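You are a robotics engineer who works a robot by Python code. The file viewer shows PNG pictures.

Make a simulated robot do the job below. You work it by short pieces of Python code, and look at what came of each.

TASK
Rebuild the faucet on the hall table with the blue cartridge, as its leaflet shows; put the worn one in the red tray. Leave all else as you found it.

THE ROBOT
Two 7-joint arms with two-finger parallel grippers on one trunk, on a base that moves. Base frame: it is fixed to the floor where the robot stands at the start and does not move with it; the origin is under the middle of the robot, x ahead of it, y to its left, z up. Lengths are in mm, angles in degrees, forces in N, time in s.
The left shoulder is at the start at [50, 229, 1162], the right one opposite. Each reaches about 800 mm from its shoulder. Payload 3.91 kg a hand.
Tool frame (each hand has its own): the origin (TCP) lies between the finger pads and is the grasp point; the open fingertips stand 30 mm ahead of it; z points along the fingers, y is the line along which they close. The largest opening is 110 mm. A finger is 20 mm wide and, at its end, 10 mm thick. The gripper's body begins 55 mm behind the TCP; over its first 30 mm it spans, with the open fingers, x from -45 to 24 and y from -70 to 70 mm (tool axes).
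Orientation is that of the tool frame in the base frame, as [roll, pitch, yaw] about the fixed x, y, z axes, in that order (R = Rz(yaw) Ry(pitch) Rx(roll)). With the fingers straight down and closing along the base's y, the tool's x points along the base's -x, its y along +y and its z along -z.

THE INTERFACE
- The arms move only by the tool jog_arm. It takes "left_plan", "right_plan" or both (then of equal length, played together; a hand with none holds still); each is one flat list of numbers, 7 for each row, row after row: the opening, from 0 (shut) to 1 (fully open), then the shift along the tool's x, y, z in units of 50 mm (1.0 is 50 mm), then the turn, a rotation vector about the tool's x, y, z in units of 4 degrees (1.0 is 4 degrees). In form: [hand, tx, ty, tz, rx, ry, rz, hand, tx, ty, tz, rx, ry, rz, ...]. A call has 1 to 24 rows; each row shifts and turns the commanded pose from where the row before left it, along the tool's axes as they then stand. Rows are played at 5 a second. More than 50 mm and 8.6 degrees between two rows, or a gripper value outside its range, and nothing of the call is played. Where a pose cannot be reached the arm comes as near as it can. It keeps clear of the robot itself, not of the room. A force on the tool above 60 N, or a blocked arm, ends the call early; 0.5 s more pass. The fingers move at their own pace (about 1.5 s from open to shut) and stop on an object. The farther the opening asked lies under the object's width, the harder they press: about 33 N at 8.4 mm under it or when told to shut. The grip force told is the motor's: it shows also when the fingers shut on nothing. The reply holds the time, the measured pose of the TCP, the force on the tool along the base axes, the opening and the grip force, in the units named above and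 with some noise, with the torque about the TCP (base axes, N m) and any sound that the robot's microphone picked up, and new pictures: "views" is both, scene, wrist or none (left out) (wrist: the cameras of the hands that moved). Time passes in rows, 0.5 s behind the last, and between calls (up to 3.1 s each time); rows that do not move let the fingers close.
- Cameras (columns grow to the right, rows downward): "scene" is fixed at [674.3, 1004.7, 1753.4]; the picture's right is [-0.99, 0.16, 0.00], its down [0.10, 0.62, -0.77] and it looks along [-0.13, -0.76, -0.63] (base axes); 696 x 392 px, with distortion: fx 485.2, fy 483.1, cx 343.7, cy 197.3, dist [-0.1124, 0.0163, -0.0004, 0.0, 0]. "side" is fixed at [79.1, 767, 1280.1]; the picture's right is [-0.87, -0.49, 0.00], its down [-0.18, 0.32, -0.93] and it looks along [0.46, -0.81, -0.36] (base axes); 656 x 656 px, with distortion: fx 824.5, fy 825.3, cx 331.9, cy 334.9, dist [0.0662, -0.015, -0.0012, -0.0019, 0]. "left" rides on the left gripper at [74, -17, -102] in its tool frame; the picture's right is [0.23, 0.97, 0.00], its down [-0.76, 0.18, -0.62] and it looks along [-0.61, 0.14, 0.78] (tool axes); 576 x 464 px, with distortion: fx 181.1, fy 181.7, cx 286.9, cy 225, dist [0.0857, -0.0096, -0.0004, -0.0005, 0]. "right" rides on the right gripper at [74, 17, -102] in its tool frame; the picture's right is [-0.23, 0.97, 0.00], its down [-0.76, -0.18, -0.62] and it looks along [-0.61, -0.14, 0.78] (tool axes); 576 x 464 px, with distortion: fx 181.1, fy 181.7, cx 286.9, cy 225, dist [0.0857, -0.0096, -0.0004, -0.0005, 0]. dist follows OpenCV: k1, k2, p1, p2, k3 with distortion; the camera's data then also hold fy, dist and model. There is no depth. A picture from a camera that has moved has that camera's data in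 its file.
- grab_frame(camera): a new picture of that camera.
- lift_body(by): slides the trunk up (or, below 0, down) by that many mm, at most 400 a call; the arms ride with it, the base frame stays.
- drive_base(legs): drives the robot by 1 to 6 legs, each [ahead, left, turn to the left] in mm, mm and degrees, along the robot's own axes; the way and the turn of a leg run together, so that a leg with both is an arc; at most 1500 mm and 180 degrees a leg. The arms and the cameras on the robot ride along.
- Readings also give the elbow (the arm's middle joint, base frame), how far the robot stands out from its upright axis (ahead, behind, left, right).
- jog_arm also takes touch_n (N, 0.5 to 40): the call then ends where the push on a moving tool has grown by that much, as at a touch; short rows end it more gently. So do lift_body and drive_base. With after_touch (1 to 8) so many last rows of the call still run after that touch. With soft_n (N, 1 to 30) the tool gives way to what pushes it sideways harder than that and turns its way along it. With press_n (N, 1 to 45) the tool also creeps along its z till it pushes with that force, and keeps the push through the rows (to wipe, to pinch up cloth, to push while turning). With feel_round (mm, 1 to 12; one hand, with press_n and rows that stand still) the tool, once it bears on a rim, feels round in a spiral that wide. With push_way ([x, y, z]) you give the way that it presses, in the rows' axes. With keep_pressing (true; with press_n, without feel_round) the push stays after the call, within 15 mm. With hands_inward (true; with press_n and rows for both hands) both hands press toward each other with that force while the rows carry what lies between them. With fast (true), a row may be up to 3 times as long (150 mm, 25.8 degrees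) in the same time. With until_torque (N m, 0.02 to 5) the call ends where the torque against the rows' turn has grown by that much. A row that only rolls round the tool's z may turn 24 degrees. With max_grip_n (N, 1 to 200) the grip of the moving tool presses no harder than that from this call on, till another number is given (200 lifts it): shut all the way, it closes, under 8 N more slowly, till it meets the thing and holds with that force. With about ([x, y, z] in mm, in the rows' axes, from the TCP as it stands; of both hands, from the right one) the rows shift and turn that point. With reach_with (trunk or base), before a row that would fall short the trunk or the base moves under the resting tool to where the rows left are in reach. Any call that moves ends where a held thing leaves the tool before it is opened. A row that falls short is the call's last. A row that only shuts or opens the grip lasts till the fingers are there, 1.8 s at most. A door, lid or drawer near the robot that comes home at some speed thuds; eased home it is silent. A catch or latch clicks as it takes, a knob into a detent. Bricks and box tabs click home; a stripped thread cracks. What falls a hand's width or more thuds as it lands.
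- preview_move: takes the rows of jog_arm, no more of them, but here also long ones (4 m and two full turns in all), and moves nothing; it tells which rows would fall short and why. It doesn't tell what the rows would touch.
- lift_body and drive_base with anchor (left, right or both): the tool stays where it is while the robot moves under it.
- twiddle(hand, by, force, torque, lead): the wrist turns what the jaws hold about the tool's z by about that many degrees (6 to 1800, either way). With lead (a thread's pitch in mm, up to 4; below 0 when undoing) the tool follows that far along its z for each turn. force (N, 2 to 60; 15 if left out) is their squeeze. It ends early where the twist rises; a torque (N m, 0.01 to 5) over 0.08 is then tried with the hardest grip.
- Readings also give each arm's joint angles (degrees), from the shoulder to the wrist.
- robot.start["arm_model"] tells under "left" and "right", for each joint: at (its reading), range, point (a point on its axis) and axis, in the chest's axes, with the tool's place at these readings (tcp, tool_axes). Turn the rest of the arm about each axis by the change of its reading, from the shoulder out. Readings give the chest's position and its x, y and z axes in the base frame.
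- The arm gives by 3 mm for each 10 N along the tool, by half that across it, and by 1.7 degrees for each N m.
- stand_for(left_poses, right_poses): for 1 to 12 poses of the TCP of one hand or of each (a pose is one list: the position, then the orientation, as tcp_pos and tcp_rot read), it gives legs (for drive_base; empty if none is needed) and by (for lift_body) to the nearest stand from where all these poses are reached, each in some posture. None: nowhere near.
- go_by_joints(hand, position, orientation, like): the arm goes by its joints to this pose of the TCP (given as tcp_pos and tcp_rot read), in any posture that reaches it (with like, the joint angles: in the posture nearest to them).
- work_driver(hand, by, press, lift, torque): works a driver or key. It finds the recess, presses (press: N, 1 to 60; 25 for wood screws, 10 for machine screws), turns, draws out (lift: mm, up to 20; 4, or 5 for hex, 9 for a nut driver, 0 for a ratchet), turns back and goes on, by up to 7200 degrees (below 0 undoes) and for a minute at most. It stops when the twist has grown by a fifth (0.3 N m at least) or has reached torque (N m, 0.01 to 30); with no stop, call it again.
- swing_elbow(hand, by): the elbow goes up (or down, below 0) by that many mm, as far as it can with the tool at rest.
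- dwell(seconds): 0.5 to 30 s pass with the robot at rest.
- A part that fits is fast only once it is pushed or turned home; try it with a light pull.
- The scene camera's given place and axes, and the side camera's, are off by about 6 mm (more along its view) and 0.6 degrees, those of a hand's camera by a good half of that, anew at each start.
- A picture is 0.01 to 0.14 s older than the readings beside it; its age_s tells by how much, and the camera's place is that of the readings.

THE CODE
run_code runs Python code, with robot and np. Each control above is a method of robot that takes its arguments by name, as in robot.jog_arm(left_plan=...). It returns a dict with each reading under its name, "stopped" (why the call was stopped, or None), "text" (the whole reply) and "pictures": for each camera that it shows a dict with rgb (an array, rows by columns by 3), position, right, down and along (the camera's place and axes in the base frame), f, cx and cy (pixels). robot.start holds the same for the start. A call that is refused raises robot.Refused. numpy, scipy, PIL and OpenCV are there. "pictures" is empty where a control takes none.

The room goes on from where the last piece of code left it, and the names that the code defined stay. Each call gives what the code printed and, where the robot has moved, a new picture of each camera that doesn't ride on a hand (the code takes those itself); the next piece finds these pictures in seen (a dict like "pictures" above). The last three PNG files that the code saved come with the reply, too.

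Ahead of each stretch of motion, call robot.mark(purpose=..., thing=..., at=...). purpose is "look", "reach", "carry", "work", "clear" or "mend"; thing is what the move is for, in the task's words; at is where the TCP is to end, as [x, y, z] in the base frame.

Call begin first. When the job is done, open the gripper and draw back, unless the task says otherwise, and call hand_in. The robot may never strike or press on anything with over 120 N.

Request:
begin()

```text
The code runs in /workdir/runs/start0.
time: 0.0
left_tcp_pos: [445.3, 67.5, 1163.9]
left_tcp_rot: [180.0, 0.1, -179.9]
left_wrist_force: [0.1, 0.4, 0.6]
left_ft_torque: [0.0, 0.0, -0.02]
left_opening: 110.0
left_grasp_force: 0.0
left_joint angles: [129.4, 20.6, -108.7, 87.4, -53.5, 89.5, -119.5]
left_elbow: [284.6, 322.9, 1342.4]
right_tcp_pos: [290.4, -200.2, 1136.1]
right_tcp_rot: [179.9, 0.0, -180.0]
right_wrist_force: [-0.7, 0.1, 0.0]
right_ft_torque: [-0.03, -0.01, -0.04]
right_opening: 109.9
right_grasp_force: 0.0
right_joint angles: [-13.4, 134.4, 41.8, 130.4, -43.6, 77.2, -123.0]
right_elbow: [118.6, -440.4, 1378.1]
trunk travel left (down, up): [-382.0, 121.0]
robot x, y, heading: [0.9, 2.0, -0.1]
stands out: [492.0, 295.0, 388.0, 513.0]
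chest position: [0.5, -0.3, 1161.1]
chest axes: [[1.0, 0.0, 0.0], [0.0, 1.0, 0.0], [0.0, 0.0, 1.0]]
at 0 s; pictures: scene, side
```

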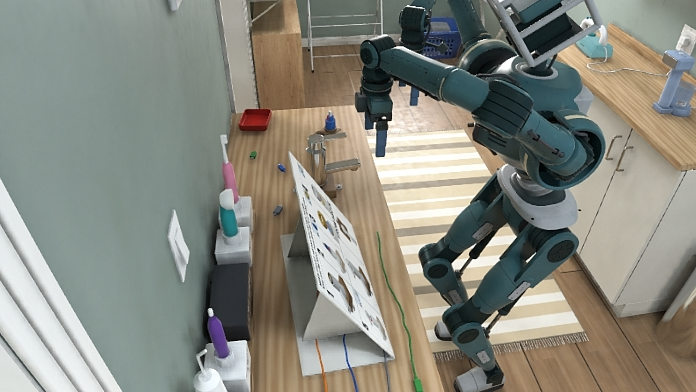

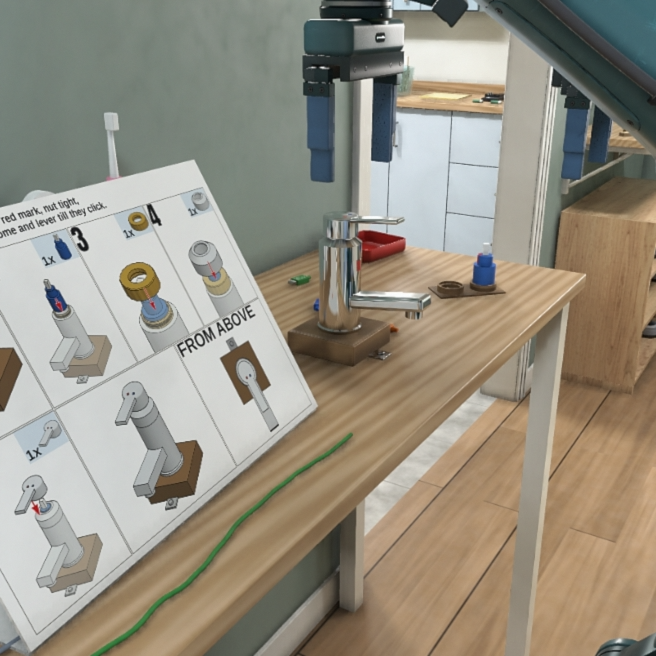

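```python
from PIL import Image
import cv2, json
print(robot.start.keys())
P={}
for c in ['scene','side','left','right']:
    r=robot.grab_frame(camera=c)
    print(r.keys(), r['text'])
    P[c]=r['pictures'][c]
    print({k:v for k,v in P[c].items() if k!='rgb'})
def save(img,name,s=1,crop=None):
    if isinstance(img,dict): img=img['rgb']
    im=Image.fromarray(np.asarray(img).astype(np.uint8))
    if crop: im=im.crop(crop)
    if s!=1: im=im.resize((int(im.width*s),int(im.height*s)),Image.BICUBIC)
    im.save(name)
save(P['left'],'l.png',2);save(P['right'],'r.png',2);save(P['side'],'s.png',2)
print(robot.start['arm_model'])
```

```text
dict_keys(['stopped', 'text', 'time', 'left_tcp_pos', 'left_tcp_rot', 'left_wrist_force', 'left_ft_torque', 'left_opening', 'left_grasp_force', 'left_joint angles', 'left_elbow', 'right_tcp_pos', 'right_tcp_rot', 'right_wrist_force', 'right_ft_torque', 'right_opening', 'right_grasp_force', 'right_joint angles', 'right_elbow', 'trunk travel left (down, up)', 'robot x, y, heading', 'stands out', 'chest position', 'chest axes', 'pictures', 'arm_model'])
dict_keys(['stopped', 'text', 'taken', 'pictures']) taken
{'position': array([ 674.3, 1004.7, 1753.4]), 'right': array([-0.9868,  0.1617,  0.    ]), 'down': array([ 0.1023,  0.6245, -0.7743]), 'along': array([-0.1252, -0.7641, -0.6329]), 'f': 485.2, 'cx': 343.7, 'cy': 197.3, 'fy': 483.1, 'dist': array([-0.1124,  0.0163, -0.0004,  0.    ,  0.    ]), 'model': 'radial', 'age_s': 0.102}
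dict_keys(['stopped', 'text', 'taken', 'pictures']) taken
{'position': array([  79.1,  767. , 1280.1]), 'right': array([-0.8716, -0.4903,  0.    ]), 'down': array([-0.1789,  0.318 , -0.9311]), 'along': array([ 0.4565, -0.8115, -0.3649]), 'f': 824.5, 'cx': 331.9, 'cy': 334.9, 'fy': 825.3, 'dist': array([ 0.0662, -0.015 , -0.0012, -0.0019,  0.    ]), 'model': 'radial', 'age_s': 0.095}
dict_keys(['stopped', 'text', 'taken', 'pictures']) taken
{'position': array([ 371.9,   50.1, 1265.3]), 'right': array([-2.299e-01,  9.732e-01,  1.000e-04]), 'down': array([0.7602, 0.1795, 0.6243]), 'along': array([ 0.6076,  0.1435, -0.7812]), 'f': 181.1, 'cx': 286.9, 'cy': 225.0, 'fy': 181.7, 'dist': array([ 0.0857, -0.0096, -0.0004, -0.0005,  0.    ]), 'model': 'radial', 'age_s': 0.054}
dict_keys(['stopped', 'text', 'taken', 'pictures']) taken
{'position': array([ 214.5, -183.2, 1238.3]), 'right': array([0.2281, 0.9736, 0.0012]), 'down': array([ 0.7616, -0.1792,  0.6227]), 'along': array([ 0.6066, -0.1411, -0.7824]), 'f': 181.1, 'cx': 286.9, 'cy': 225.0, 'fy': 181.7, 'dist': array([ 0.0857, -0.0096, -0.0004, -0.0005,  0.    ]), 'model': 'radial', 'age_s': 0.051}
{'left': {'at': [129.37, 20.59, -108.66, 87.36, -53.54, 89.45, -119.48], 'range': [[-66.0, 170.0], [-23.0, 147.0], [-147.0, 147.0], [2.0, 144.0], [-164.0, 164.0], [-115.0, 115.0], [-172.0, 172.0]], 'point': [[50.0, 164.6, 0.0], [50.0, 229.0, 0.0], [117.3, 261.7, 55.2], [283.5, 320.3, 183.4], [344.9, 244.6, 194.4], [445.6, 67.2, 192.7], [445.7, 67.2, 137.7]], 'axis': [[0.0, -1.0, 0.0], [-0.6344, 0.0, 0.773], [-0.7237, -0.3517, -0.5938], [0.514, 0.2996, -0.8038], [-0.4934, 0.8698, 0.0087], [0.8698, 0.4934, 0.0008], [-0.0011, 0.0004, 1.0]], 'slides': [False, False, False, False, False, False, False], 'tcp': [445.8, 67.1, 2.7], 'tool_axes':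 [[-1.0, -0.0015, -0.0011], [-0.0015, 1.0, -0.0004], [0.0011, -0.0004, -1.0]]}, 'right': {'at': [-13.4, 134.35, 41.83, 130.42, -43.57, 77.25, -122.96], 'range': [[-66.0, 170.0], [-23.0, 147.0], [-147.0, 147.0], [2.0, 144.0], [-164.0, 164.0], [-115.0, 115.0], [-172.0, 172.0]], 'point': [[50.0, -164.6, 0.0], [50.0, -229.0, 0.0], [65.1, -295.5, 63.2], [116.9, -441.3, 216.6], [181.2, -367.6, 209.7], [289.5, -200.6, 165.0], [289.5, -200.5, 110.0]], 'axis': [[0.0, -1.0, 0.0], [-0.9728, 0.0, 0.2317], [0.162, -0.715, 0.6801], [-0.5254, 0.5209, 0.6728], [0.5309, 0.8186, -0.2192], [-0.839, 0.5442, 0.0004], [0.0005, 0.0015, -1.0]], 'slides': [False, False, False, False, False, False, False], 'tcp': [289.6, -200.3, -25.0], 'tool_axes': [[-1.0, 0.0002, -0.0005], [0.0002, 1.0, 0.0015], [0.0005, 0.0015, -1.0]]}}
at 0 s; pictures: l.png, r.png, s.png
```

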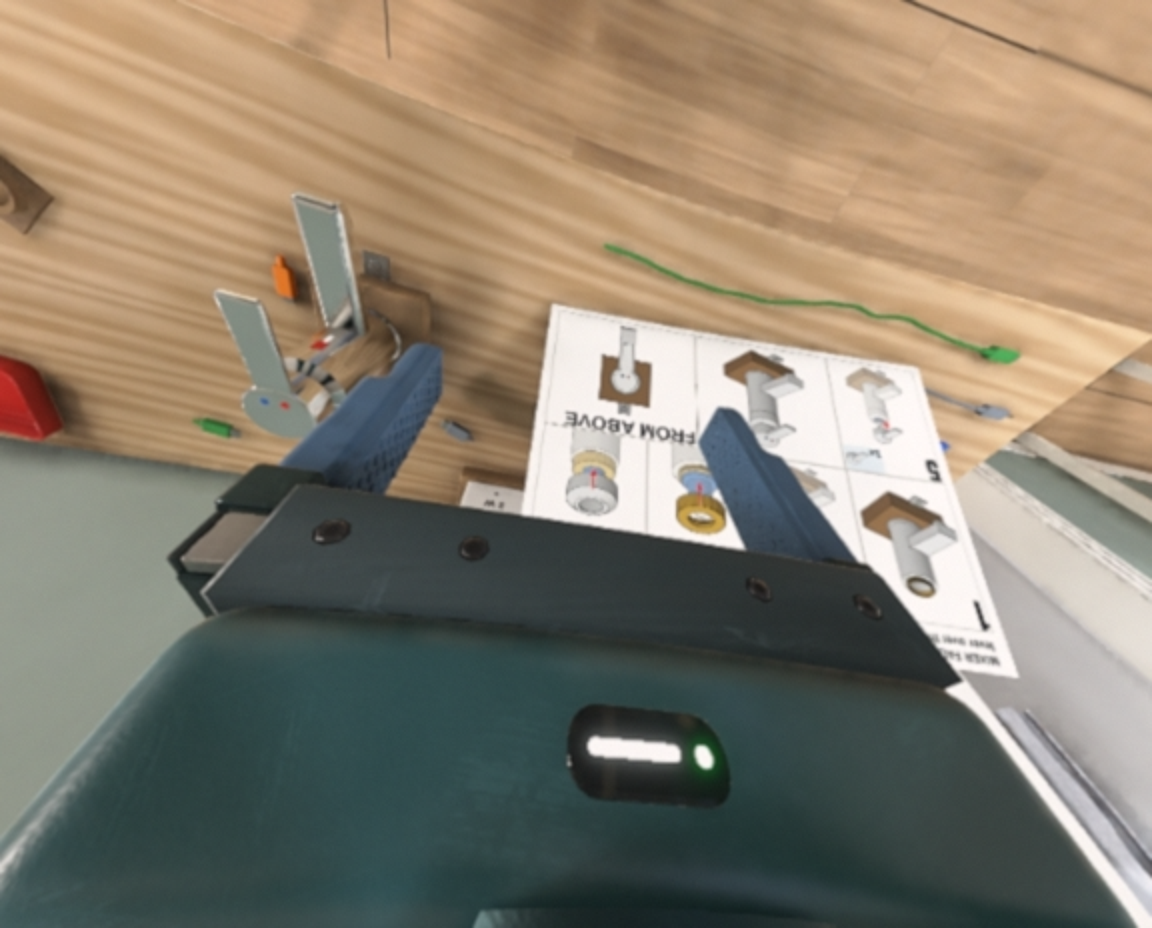

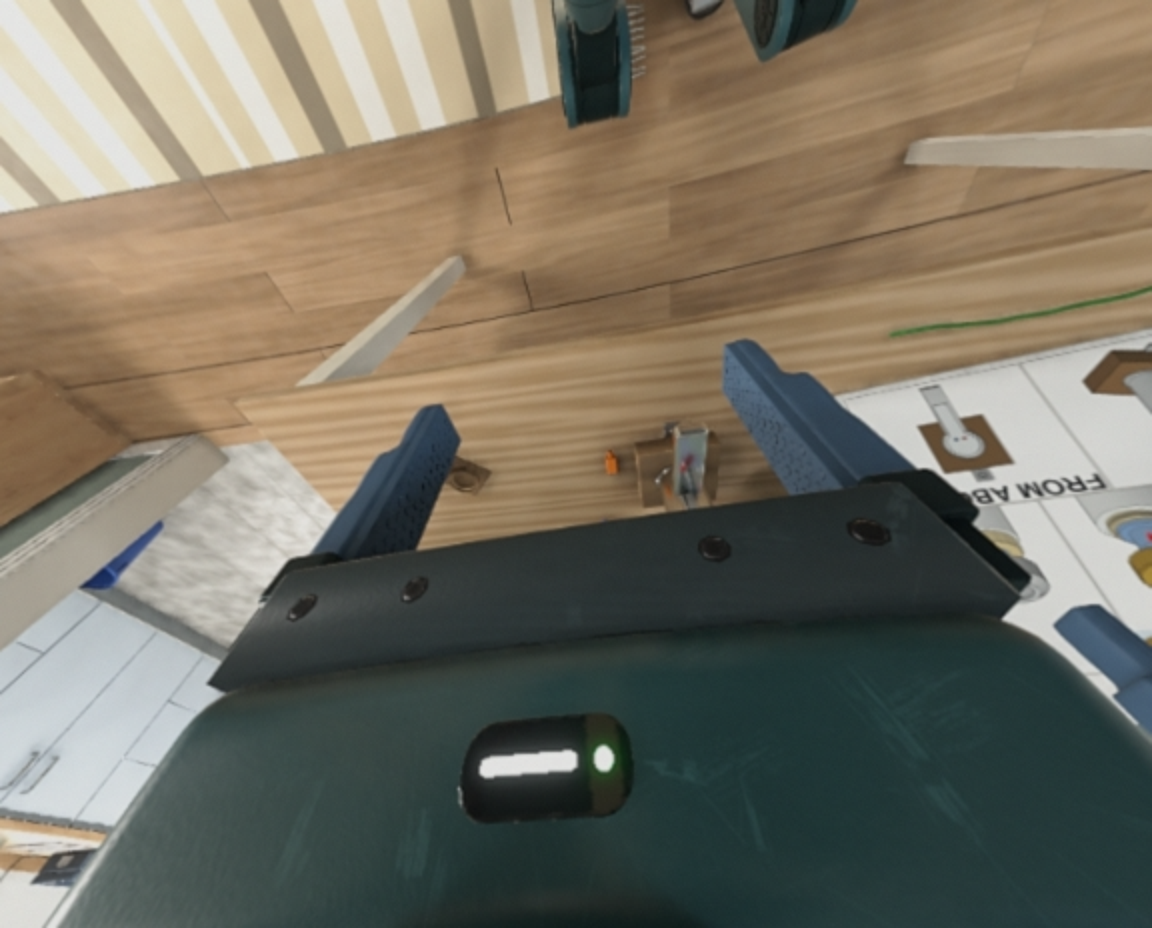

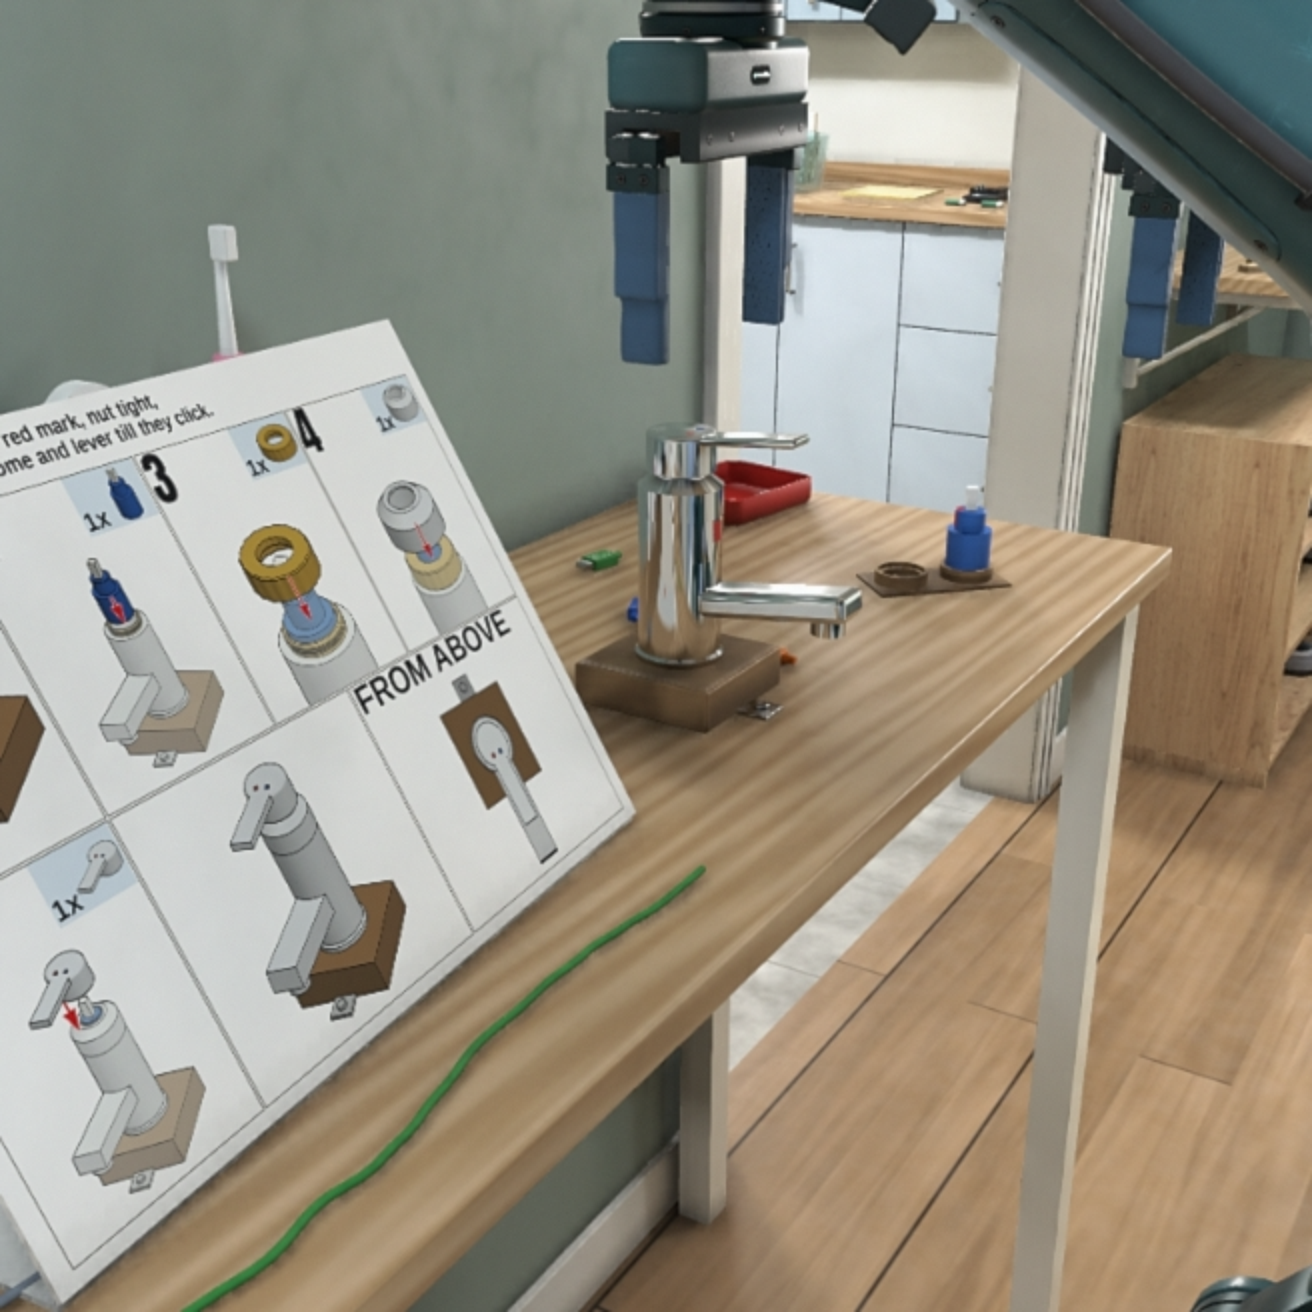

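```python
from scipy.spatial.transform import Rotation as Rot
from scipy.optimize import least_squares
np.set_printoptions(precision=2,suppress=True)
def grab(c,n=1):
    ps=[robot.grab_frame(camera=c)['pictures'][c] for _ in range(n)]
    p=dict(ps[0]); p['rgb']=np.mean([q['rgb'].astype(float) for q in ps],0).round().astype(np.uint8)
    for k in ['position','right','down','along']: p[k]=np.mean([q[k] for q in ps],0)
    return p
def Kd(p): return np.array([[p['f'],0,p['cx']],[0,p['fy'],p['cy']],[0,0,1.]]),np.array(p['dist'],float)
def Rc(p): return np.array([p['right'],p['down'],p['along']])
def ray(p,uv):
    K,d=Kd(p)
    n=cv2.undistortPointsIter(np.array([[uv]],float),K,d,None,None,(cv2.TERM_CRITERIA_COUNT|cv2.TERM_CRITERIA_EPS,100,1e-9))[0,0]
    v=Rc(p).T@np.array([n[0],n[1],1.]); return v/np.linalg.norm(v)
def proj(p,X):
    X=np.atleast_2d(np.array(X,float)); K,d=Kd(p)
    Xc=(X-p['position'])@Rc(p).T
    return cv2.projectPoints(Xc,np.zeros(3),np.zeros(3),K,d)[0].reshape(-1,2)
def onz(p,uv,z):
    v=ray(p,uv); return p['position']+v*(z-p['position'][2])/v[2]
def tri(*obs):
    A=np.zeros((3,3));b=np.zeros(3);Ms=[]
    for p,uv in obs:
        v=ray(p,uv);M=np.eye(3)-np.outer(v,v);A+=M;b+=M@p['position'];Ms.append((M,p['position']))
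    X=np.linalg.solve(A,b); return X,np.array([np.linalg.norm(M@(X-o)) for M,o in Ms])
def zoom(p,name,crop,s,grid=10):
    img=p['rgb'] if isinstance(p,dict) else p
    x0,y0,x1,y1=crop
    im=cv2.resize(img[y0:y1,x0:x1],None,fx=s,fy=s,interpolation=cv2.INTER_CUBIC)
    im=np.ascontiguousarray(im)
    if grid:
        for x in range(-(-x0//grid)*grid,x1,grid):
            X=int((x-x0+.5)*s); cv2.line(im,(X,0),(X,8),(255,255,0),1); cv2.putText(im,str(x),(X-12,20),0,.38,(255,255,0),1)
        for y in range(-(-y0//grid)*grid,y1,grid):
            Y=int((y-y0+.5)*s); cv2.line(im,(0,Y),(8,Y),(255,255,0),1); cv2.putText(im,str(y),(10,Y+4),0,.38,(255,255,0),1)
    if name: Image.fromarray(im).save(name)
    return im
P0={c:grab(c,8) for c in ['scene','side','left','right']}
zoom(P0['scene'],'a.png',(225,95,385,235),7)
zoom(P0['side'],'b.png',(270,195,520,375),5)
zoom(P0['left'],'c.png',(0,60,250,250),5)
```

```text
at 0 s; pictures: a.png, b.png, c.png
```

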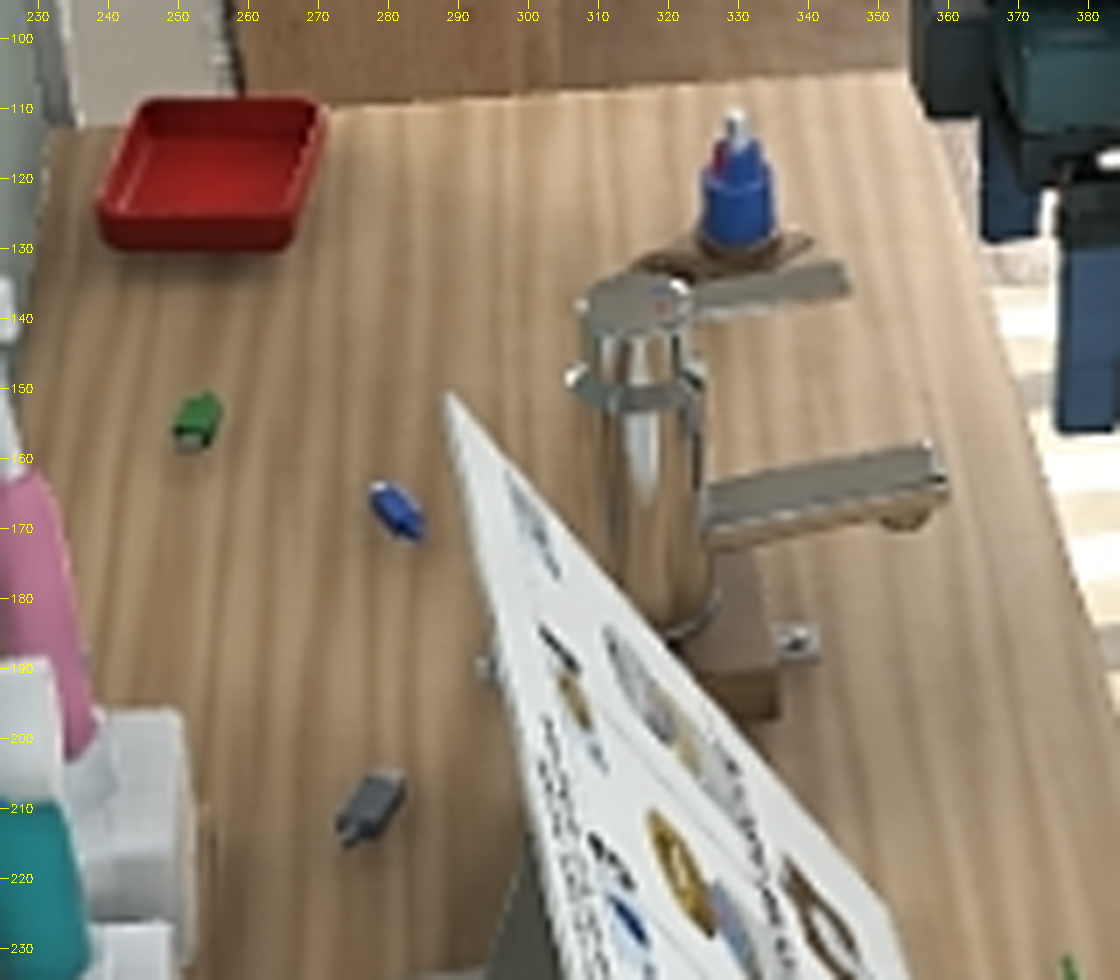

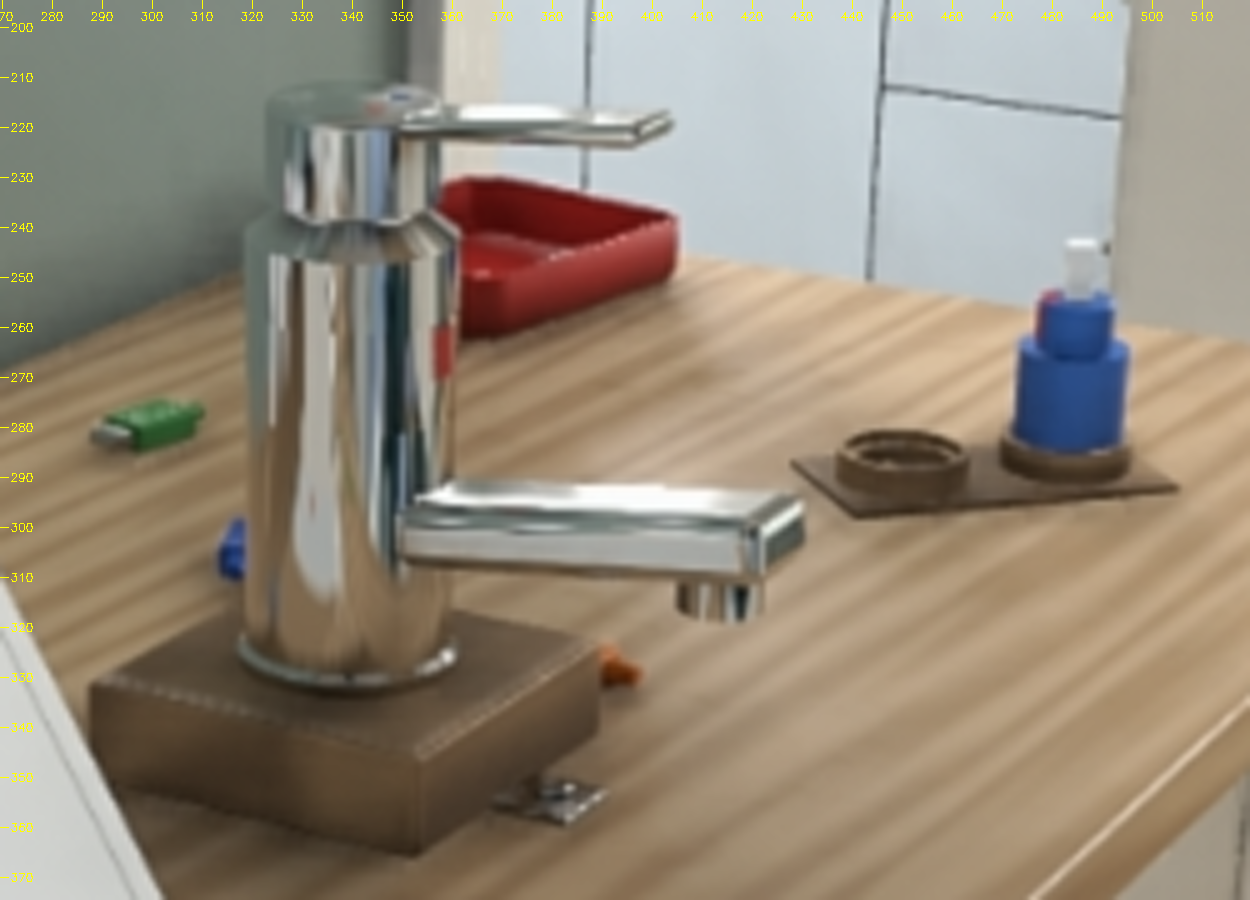

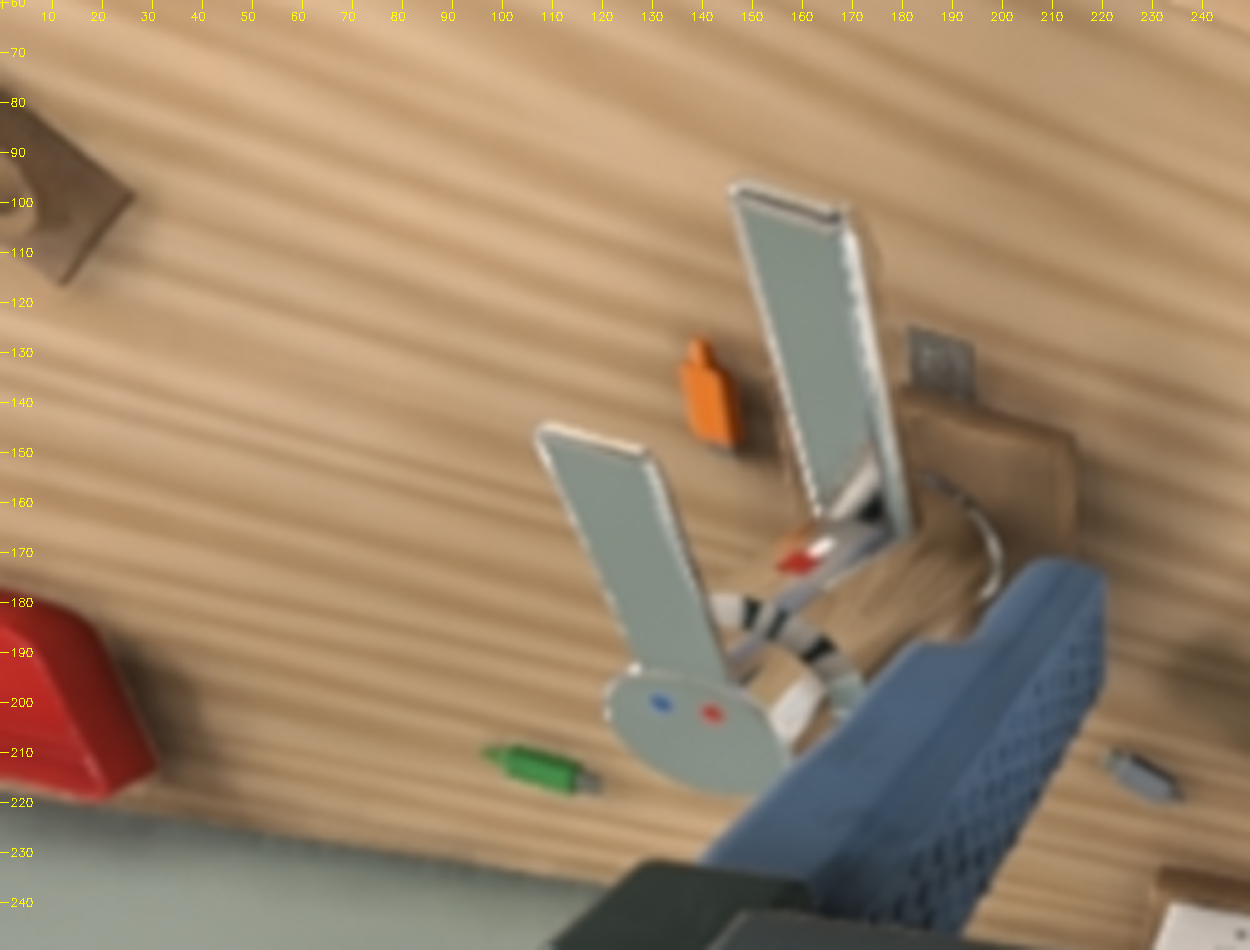

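```python
sc,sd,L,Rr=[P0[c] for c in ['scene','side','left','right']]
pts={
'leafTR':[(sd,(194,160)),(sc,(288.5,150.5))],
'leafBR':[(sd,(317.5,408)),(L,(276.3,152))],
'leafBL':[(sd,(30,652)),(L,(459,184)),(sc,(394,357))],
'leafTL':[(L,(509,338)),(sc,(318,290))],
'reddot':[(sd,(344.5,216)),(L,(142,202.3)),(sc,(319,138.5))],
'bluedot':[(sd,(349.5,214)),(L,(131.8,200.2))],
'levertip':[(sd,(400.5,218.5)),(L,(118.5,147.5)),(sc,(345.3,133.7))],
'screw':[(sd,(381,353)),(L,(187,131.5)),(sc,(338.3,186.3))],
'stemtop':[(sd,(486,243)),(sc,(329.8,111))],
'greenplug':[(sd,(300,278.5)),(L,(108,213)),(sc,(252.7,154.5))],
'greenend':[(sd,(351.5,435.5)),(L,(303,123)),(Rr,(445.5,167)),(sc,(377,231.5))],
'redmark':[(sd,(358,265)),(L,(159,172))],
'platec1':[(sd,(441,298)),(L,(26.5,99))],
'platec2':[(sd,(428,287)),(L,(12,116.5))],
'block':[(sd,(352.5,345.5)),(L,(213,149)),(sc,(335.5,190.5))],
'tablecorner':[(sd,(585,274)),(sc,(354,105)),(Rr,(117,200))],
}
W={}
for k,o in pts.items():
    X,e=tri(*o);W[k]=X;print(k,X,e)
def rect(p,O,U,V,w,h,s):
    g=np.mgrid[0:int(h*s),0:int(w*s)]
    X=O+g[1].reshape(-1,1)/s*U+g[0].reshape(-1,1)/s*V
    Xc=(X-p['position'])@Rc(p).T; x=Xc[:,0]/Xc[:,2];y=Xc[:,1]/Xc[:,2];r2=x*x+y*y;k1,k2,p1,p2,k3=p['dist']
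    f=1+k1*r2+k2*r2*r2
    u=(x*f+2*p1*x*y+p2*(r2+2*x*x))*p['f']+p['cx'];v=(y*f+p1*(r2+2*y*y)+2*p2*x*y)*p['fy']+p['cy']
    return cv2.remap(p['rgb'],u.reshape(g[0].shape).astype(np.float32),v.reshape(g[0].shape).astype(np.float32),cv2.INTER_CUBIC)
U=W['leafTR']-W['leafTL'];V=W['leafBL']-W['leafTL'];w=np.linalg.norm(U);h=np.linalg.norm(V);print(w,h)
save(np.vstack([rect(p,W['leafTL'],U/w,V/h,w,h*.55,3) for p in (sc,L)]),'a.png')
save(rect(sd,W['leafTL'],U/w,V/h,w,h,3.5),'b.png')
```

```text
leafTR [ 648.4    58.26 1128.84] [1.33 1.33]
leafBR [495.82  56.75 869.93] [1.07 1.07]
leafBL [479.49 472.54 869.73] [1.12 2.94 2.09]
leafTL [ 629.64  482.32 1125.05] [2.5 2.5]
reddot [ 556.93 -114.36 1042.38] [2.22 3.71 2.24]
bluedot [ 551.41 -120.51 1045.72] [1.86 1.86]
levertip [ 482.75 -116.75 1047.91] [1.77 4.39 3.55]
screw [ 504.17 -117.98  868.91] [2.06 3.2  2.57]
stemtop [ 484.53 -443.5   941.84] [0.92 0.92]
greenplug [ 752.06 -324.3   871.42] [4.68 6.32 3.01]
greenend [433.62  93.66 868.01] [1.66 2.55 2.78 1.94]
redmark [ 536.09 -115.78  984.  ] [1.93 1.93]
platec1 [ 518.73 -354.63  872.91] [0.2 0.2]
platec2 [ 554.29 -389.18  874.96] [0.91 0.91]
block [517.76 -65.21 894.71] [2.64 6.22 4.81]
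tablecorner [ 362.03 -623.87  855.94] [ 6.62  5.45 11.33]
424.4959645230855 296.35949100403263
at 0 s; pictures: a.png, b.png
```

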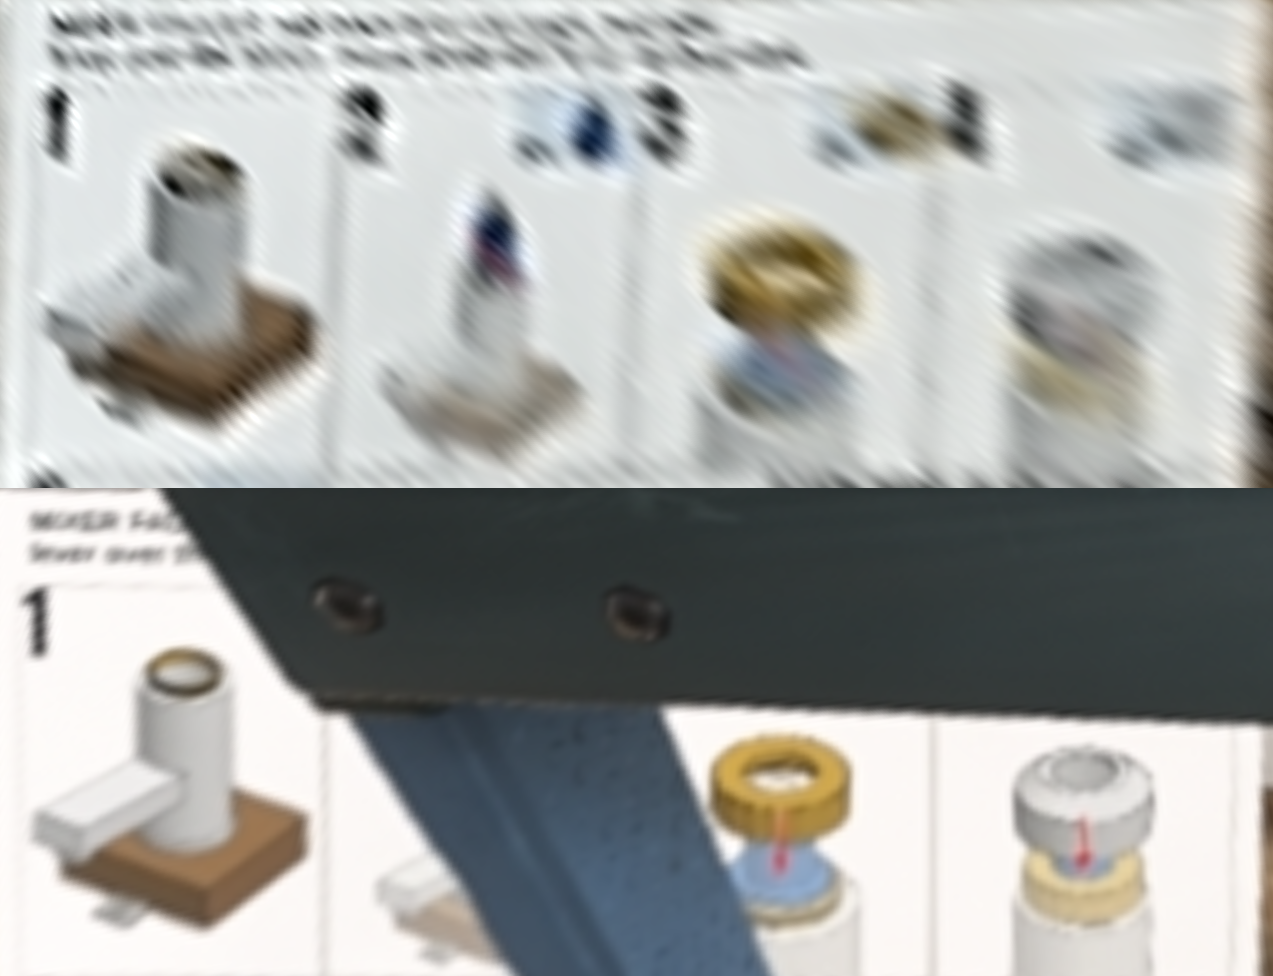

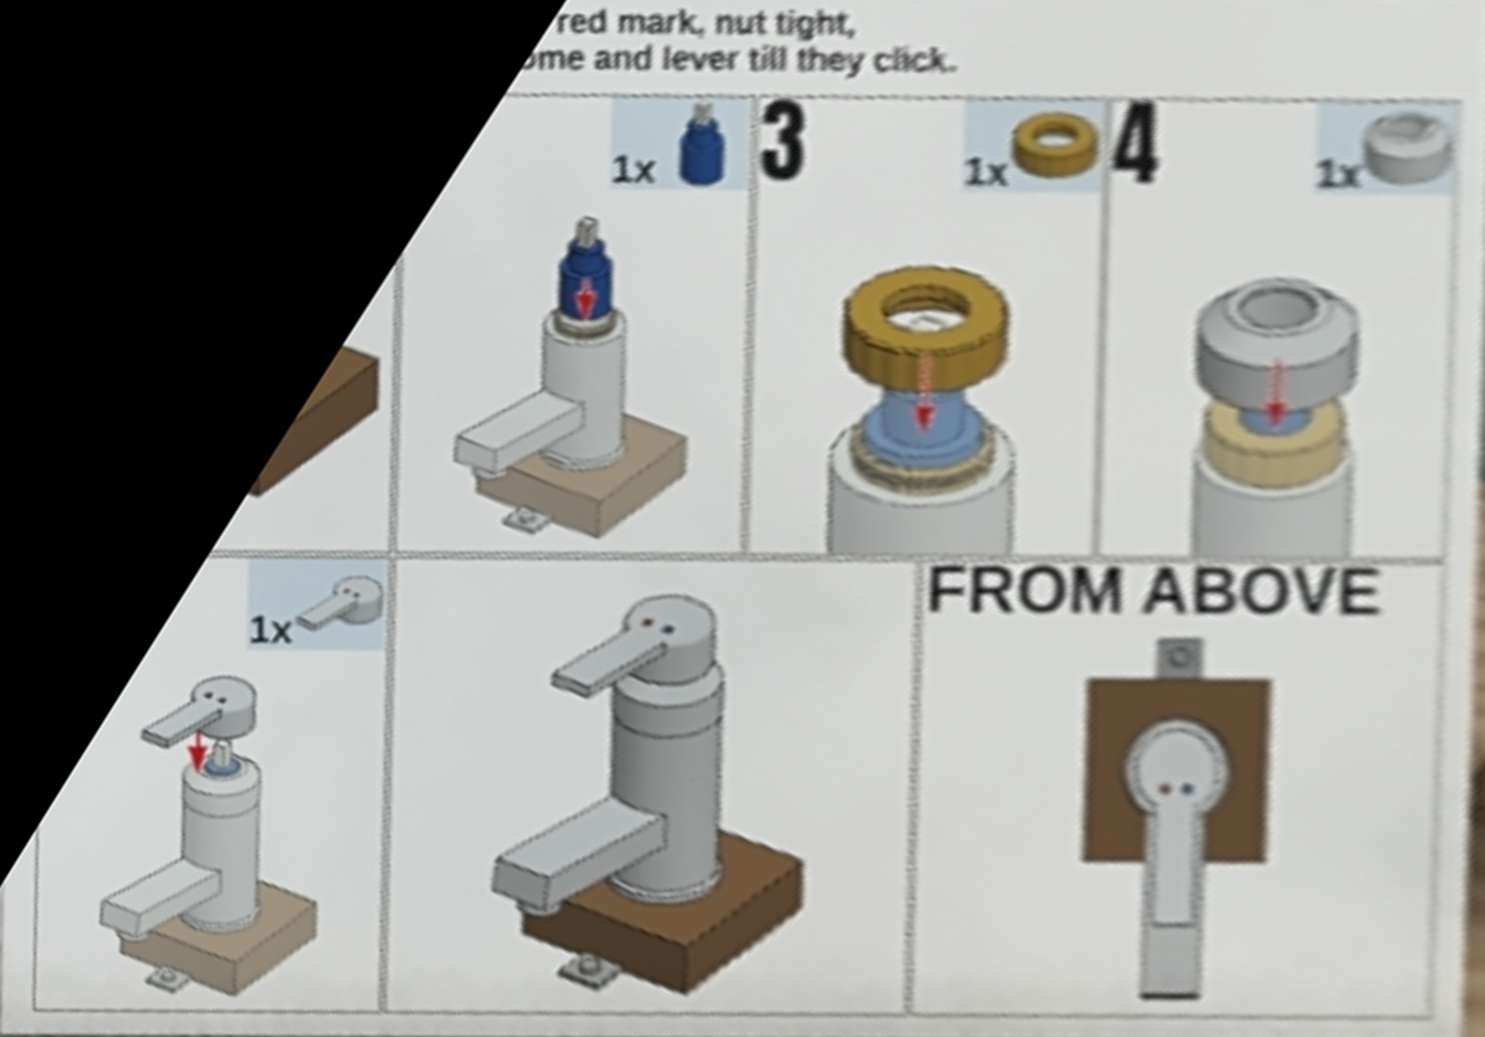

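```python
def ortho(p,z,x0=880,x1=320,y0=150,y1=-680,s=1.5):
    im=np.ascontiguousarray(rect(p,np.array([x0,y0,z]),np.array([0,-1.,0]),np.array([-1.,0,0]),y0-y1,x0-x1,s))
    st=50 if (x0-x1)>200 else 10
    for x in range(int(np.ceil(x1/st)*st),int(x0),st):
        Y=int((x0-x)*s);cv2.line(im,(0,Y),(10,Y),(255,255,0),1);cv2.putText(im,str(x),(12,Y+4),0,.4,(255,255,0),1)
    for y in range(int(np.ceil(y1/st)*st),int(y0),st):
        X=int((y0-y)*s);cv2.line(im,(X,0),(X,10),(255,255,0),1);cv2.putText(im,str(y),(X-15,22),0,.4,(255,255,0),1)
    return im
save(ortho(sc,868),'a.png')
for uv in [(245,109),(271,109),(266,125.5),(238.5,125)]: print(onz(sc,uv,893))
print(tri((sc,(271,109.5)),(sd,(404,237.5))))
save(sc,'b.png',2)
D=[180,0,180]
r=robot.stand_for(left_poses=[[563,-118,1050]+D,[563,-118,1130]+D],right_poses=[[563,-118,1020]+D,[563,-118,1150]+D,[485,-443,940]+D,[750,-520,950]+D])
print(r['text'])
```

```text
[ 776.74 -596.61  893.  ]
[ 682.65 -579.78  893.  ]
[ 704.87 -464.87  893.  ]
[ 799.31 -484.93  893.  ]
(array([ 682.38, -571.92,  896.15]), array([0.91, 0.91]))
legs: [[225.0, -225.0, 0.0]]
by: 100.0
at 0 s; pictures: scene, side, a.png, b.png
```

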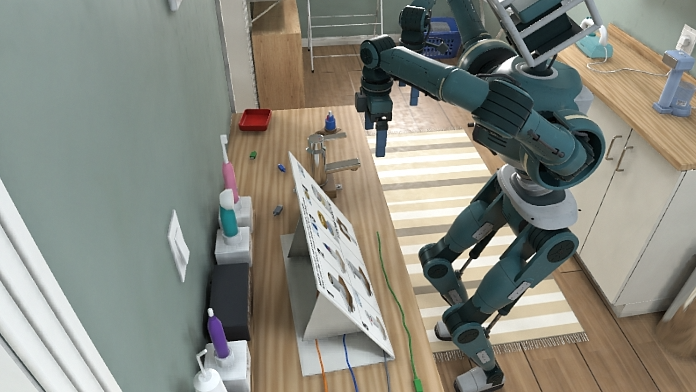

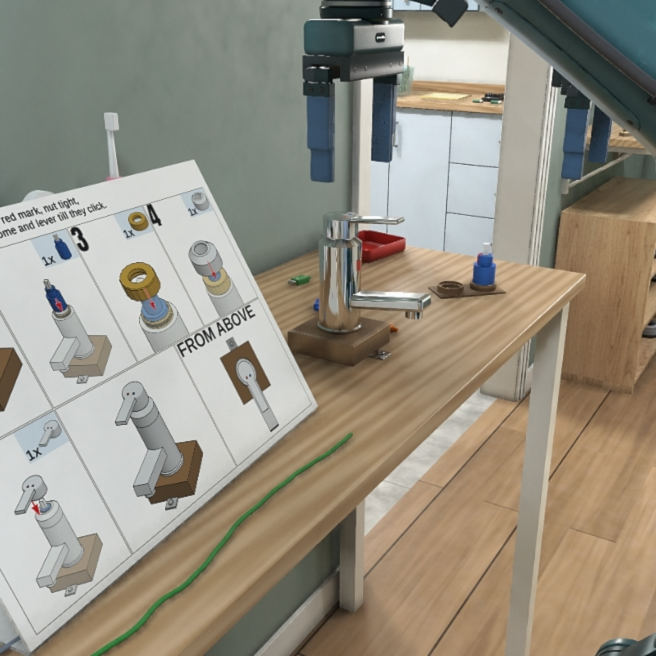

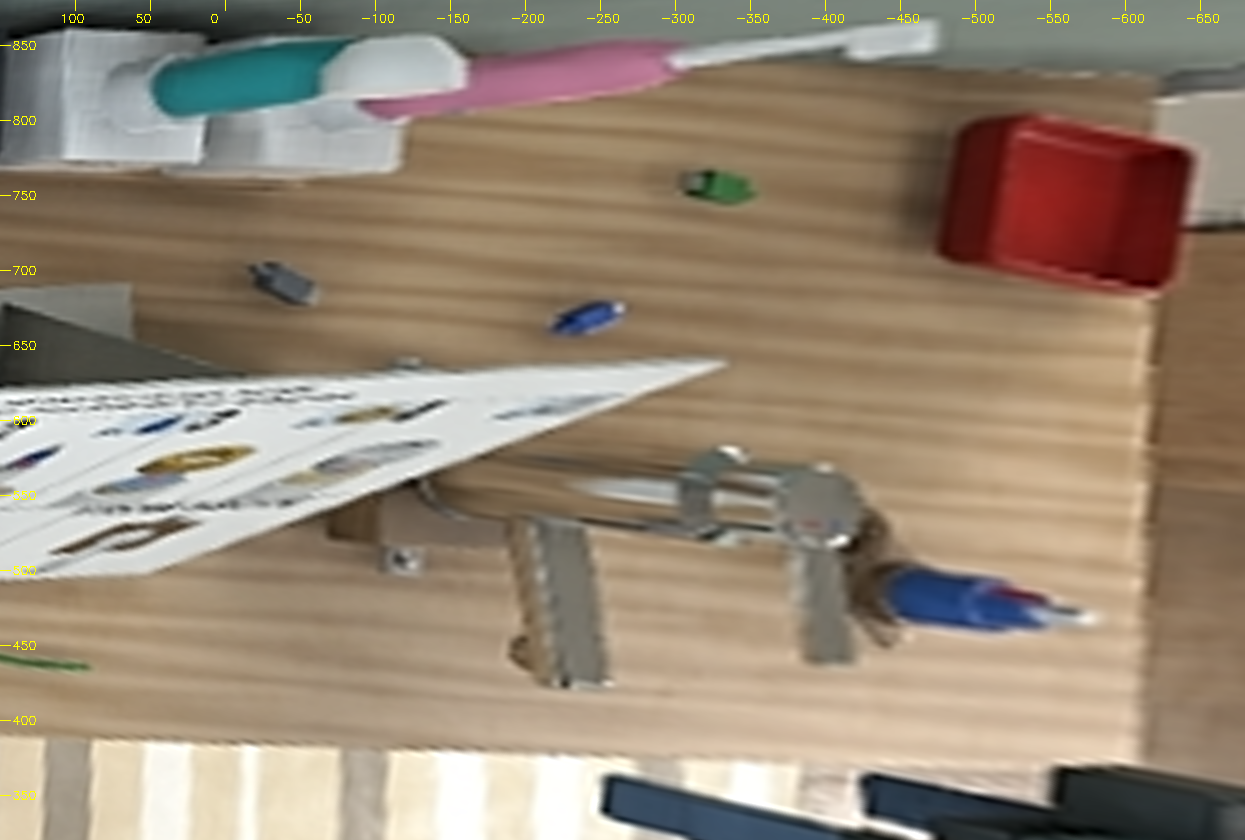

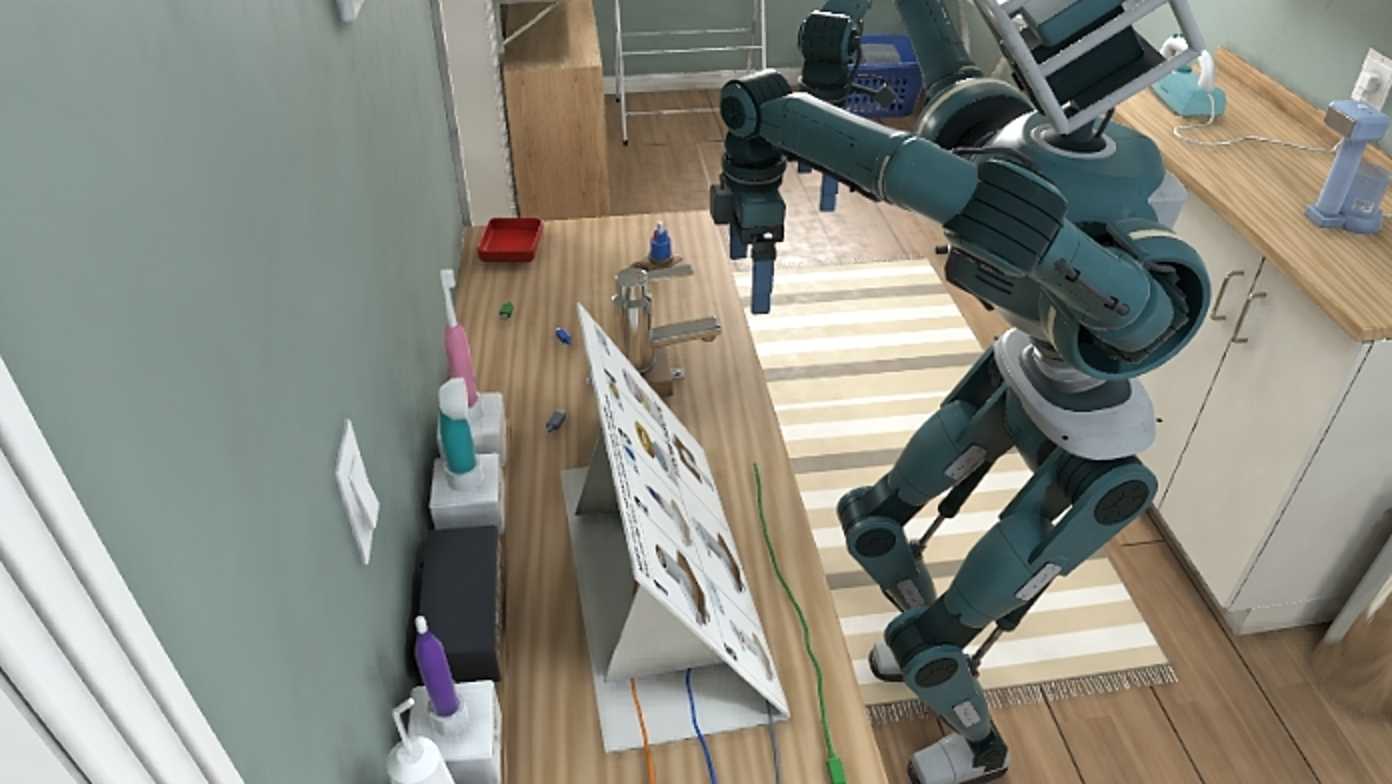

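```python
S=dict(robot.start)
def Rm(rpy): return Rot.from_euler('xyz',rpy,degrees=True).as_matrix()
def pose(h,s=None):
    s=s or S; return np.array(s[h+'_tcp_pos'],float),Rm(s[h+'_tcp_rot'])
def fingerlines(T,R,op):
    out=[]
    for sg in (1,-1):
        a=sg*op/2;b=sg*(op/2+10)
        out.append([[-10,a,30],[10,a,30],[10,b,30],[-10,b,30],[-10,a,30]])
        for x in (-10,10):
            out.append([[x,a,30],[x,a,-30]]);out.append([[x,b,30],[x,b,5]])
    return [np.array(l,float)@R.T+T for l in out]
def over(p,name,crop,s,lines,col=(255,0,255),grid=10,gain=1):
    q=p['rgb'] if gain==1 else np.clip(255*(p['rgb']/255.)**(1/gain),0,255).astype(np.uint8)
    im=zoom(q,None,crop,s,grid)
    for l in lines:
        uv=(proj(p,l)-np.array(crop[:2])+.5)*s-.5
        cv2.polylines(im,[(uv*16).round().astype(np.int32)],False,col,1,cv2.LINE_AA,4)
    if name: Image.fromarray(im).save(name)
    return im
fl=fingerlines(*pose('left'),110);fr=fingerlines(*pose('right'),110)
save(np.vstack([over(L,None,(160,155,400,255),6,fl,gain=1.4),over(Rr,None,(180,155,420,255),6,fr,gain=1.4)]),'a.png')
save(np.hstack([over(sd,None,(295,110,405,195),8,fl,gain=1.4),over(sd,None,(550,110,620,195),8,fr,gain=1.4)]),'b.png')
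over(sc,'c.png',(350,75,430,165),9,fl+fr,gain=1.4)
```

```text
at 0 s; pictures: a.png, b.png, c.png
```

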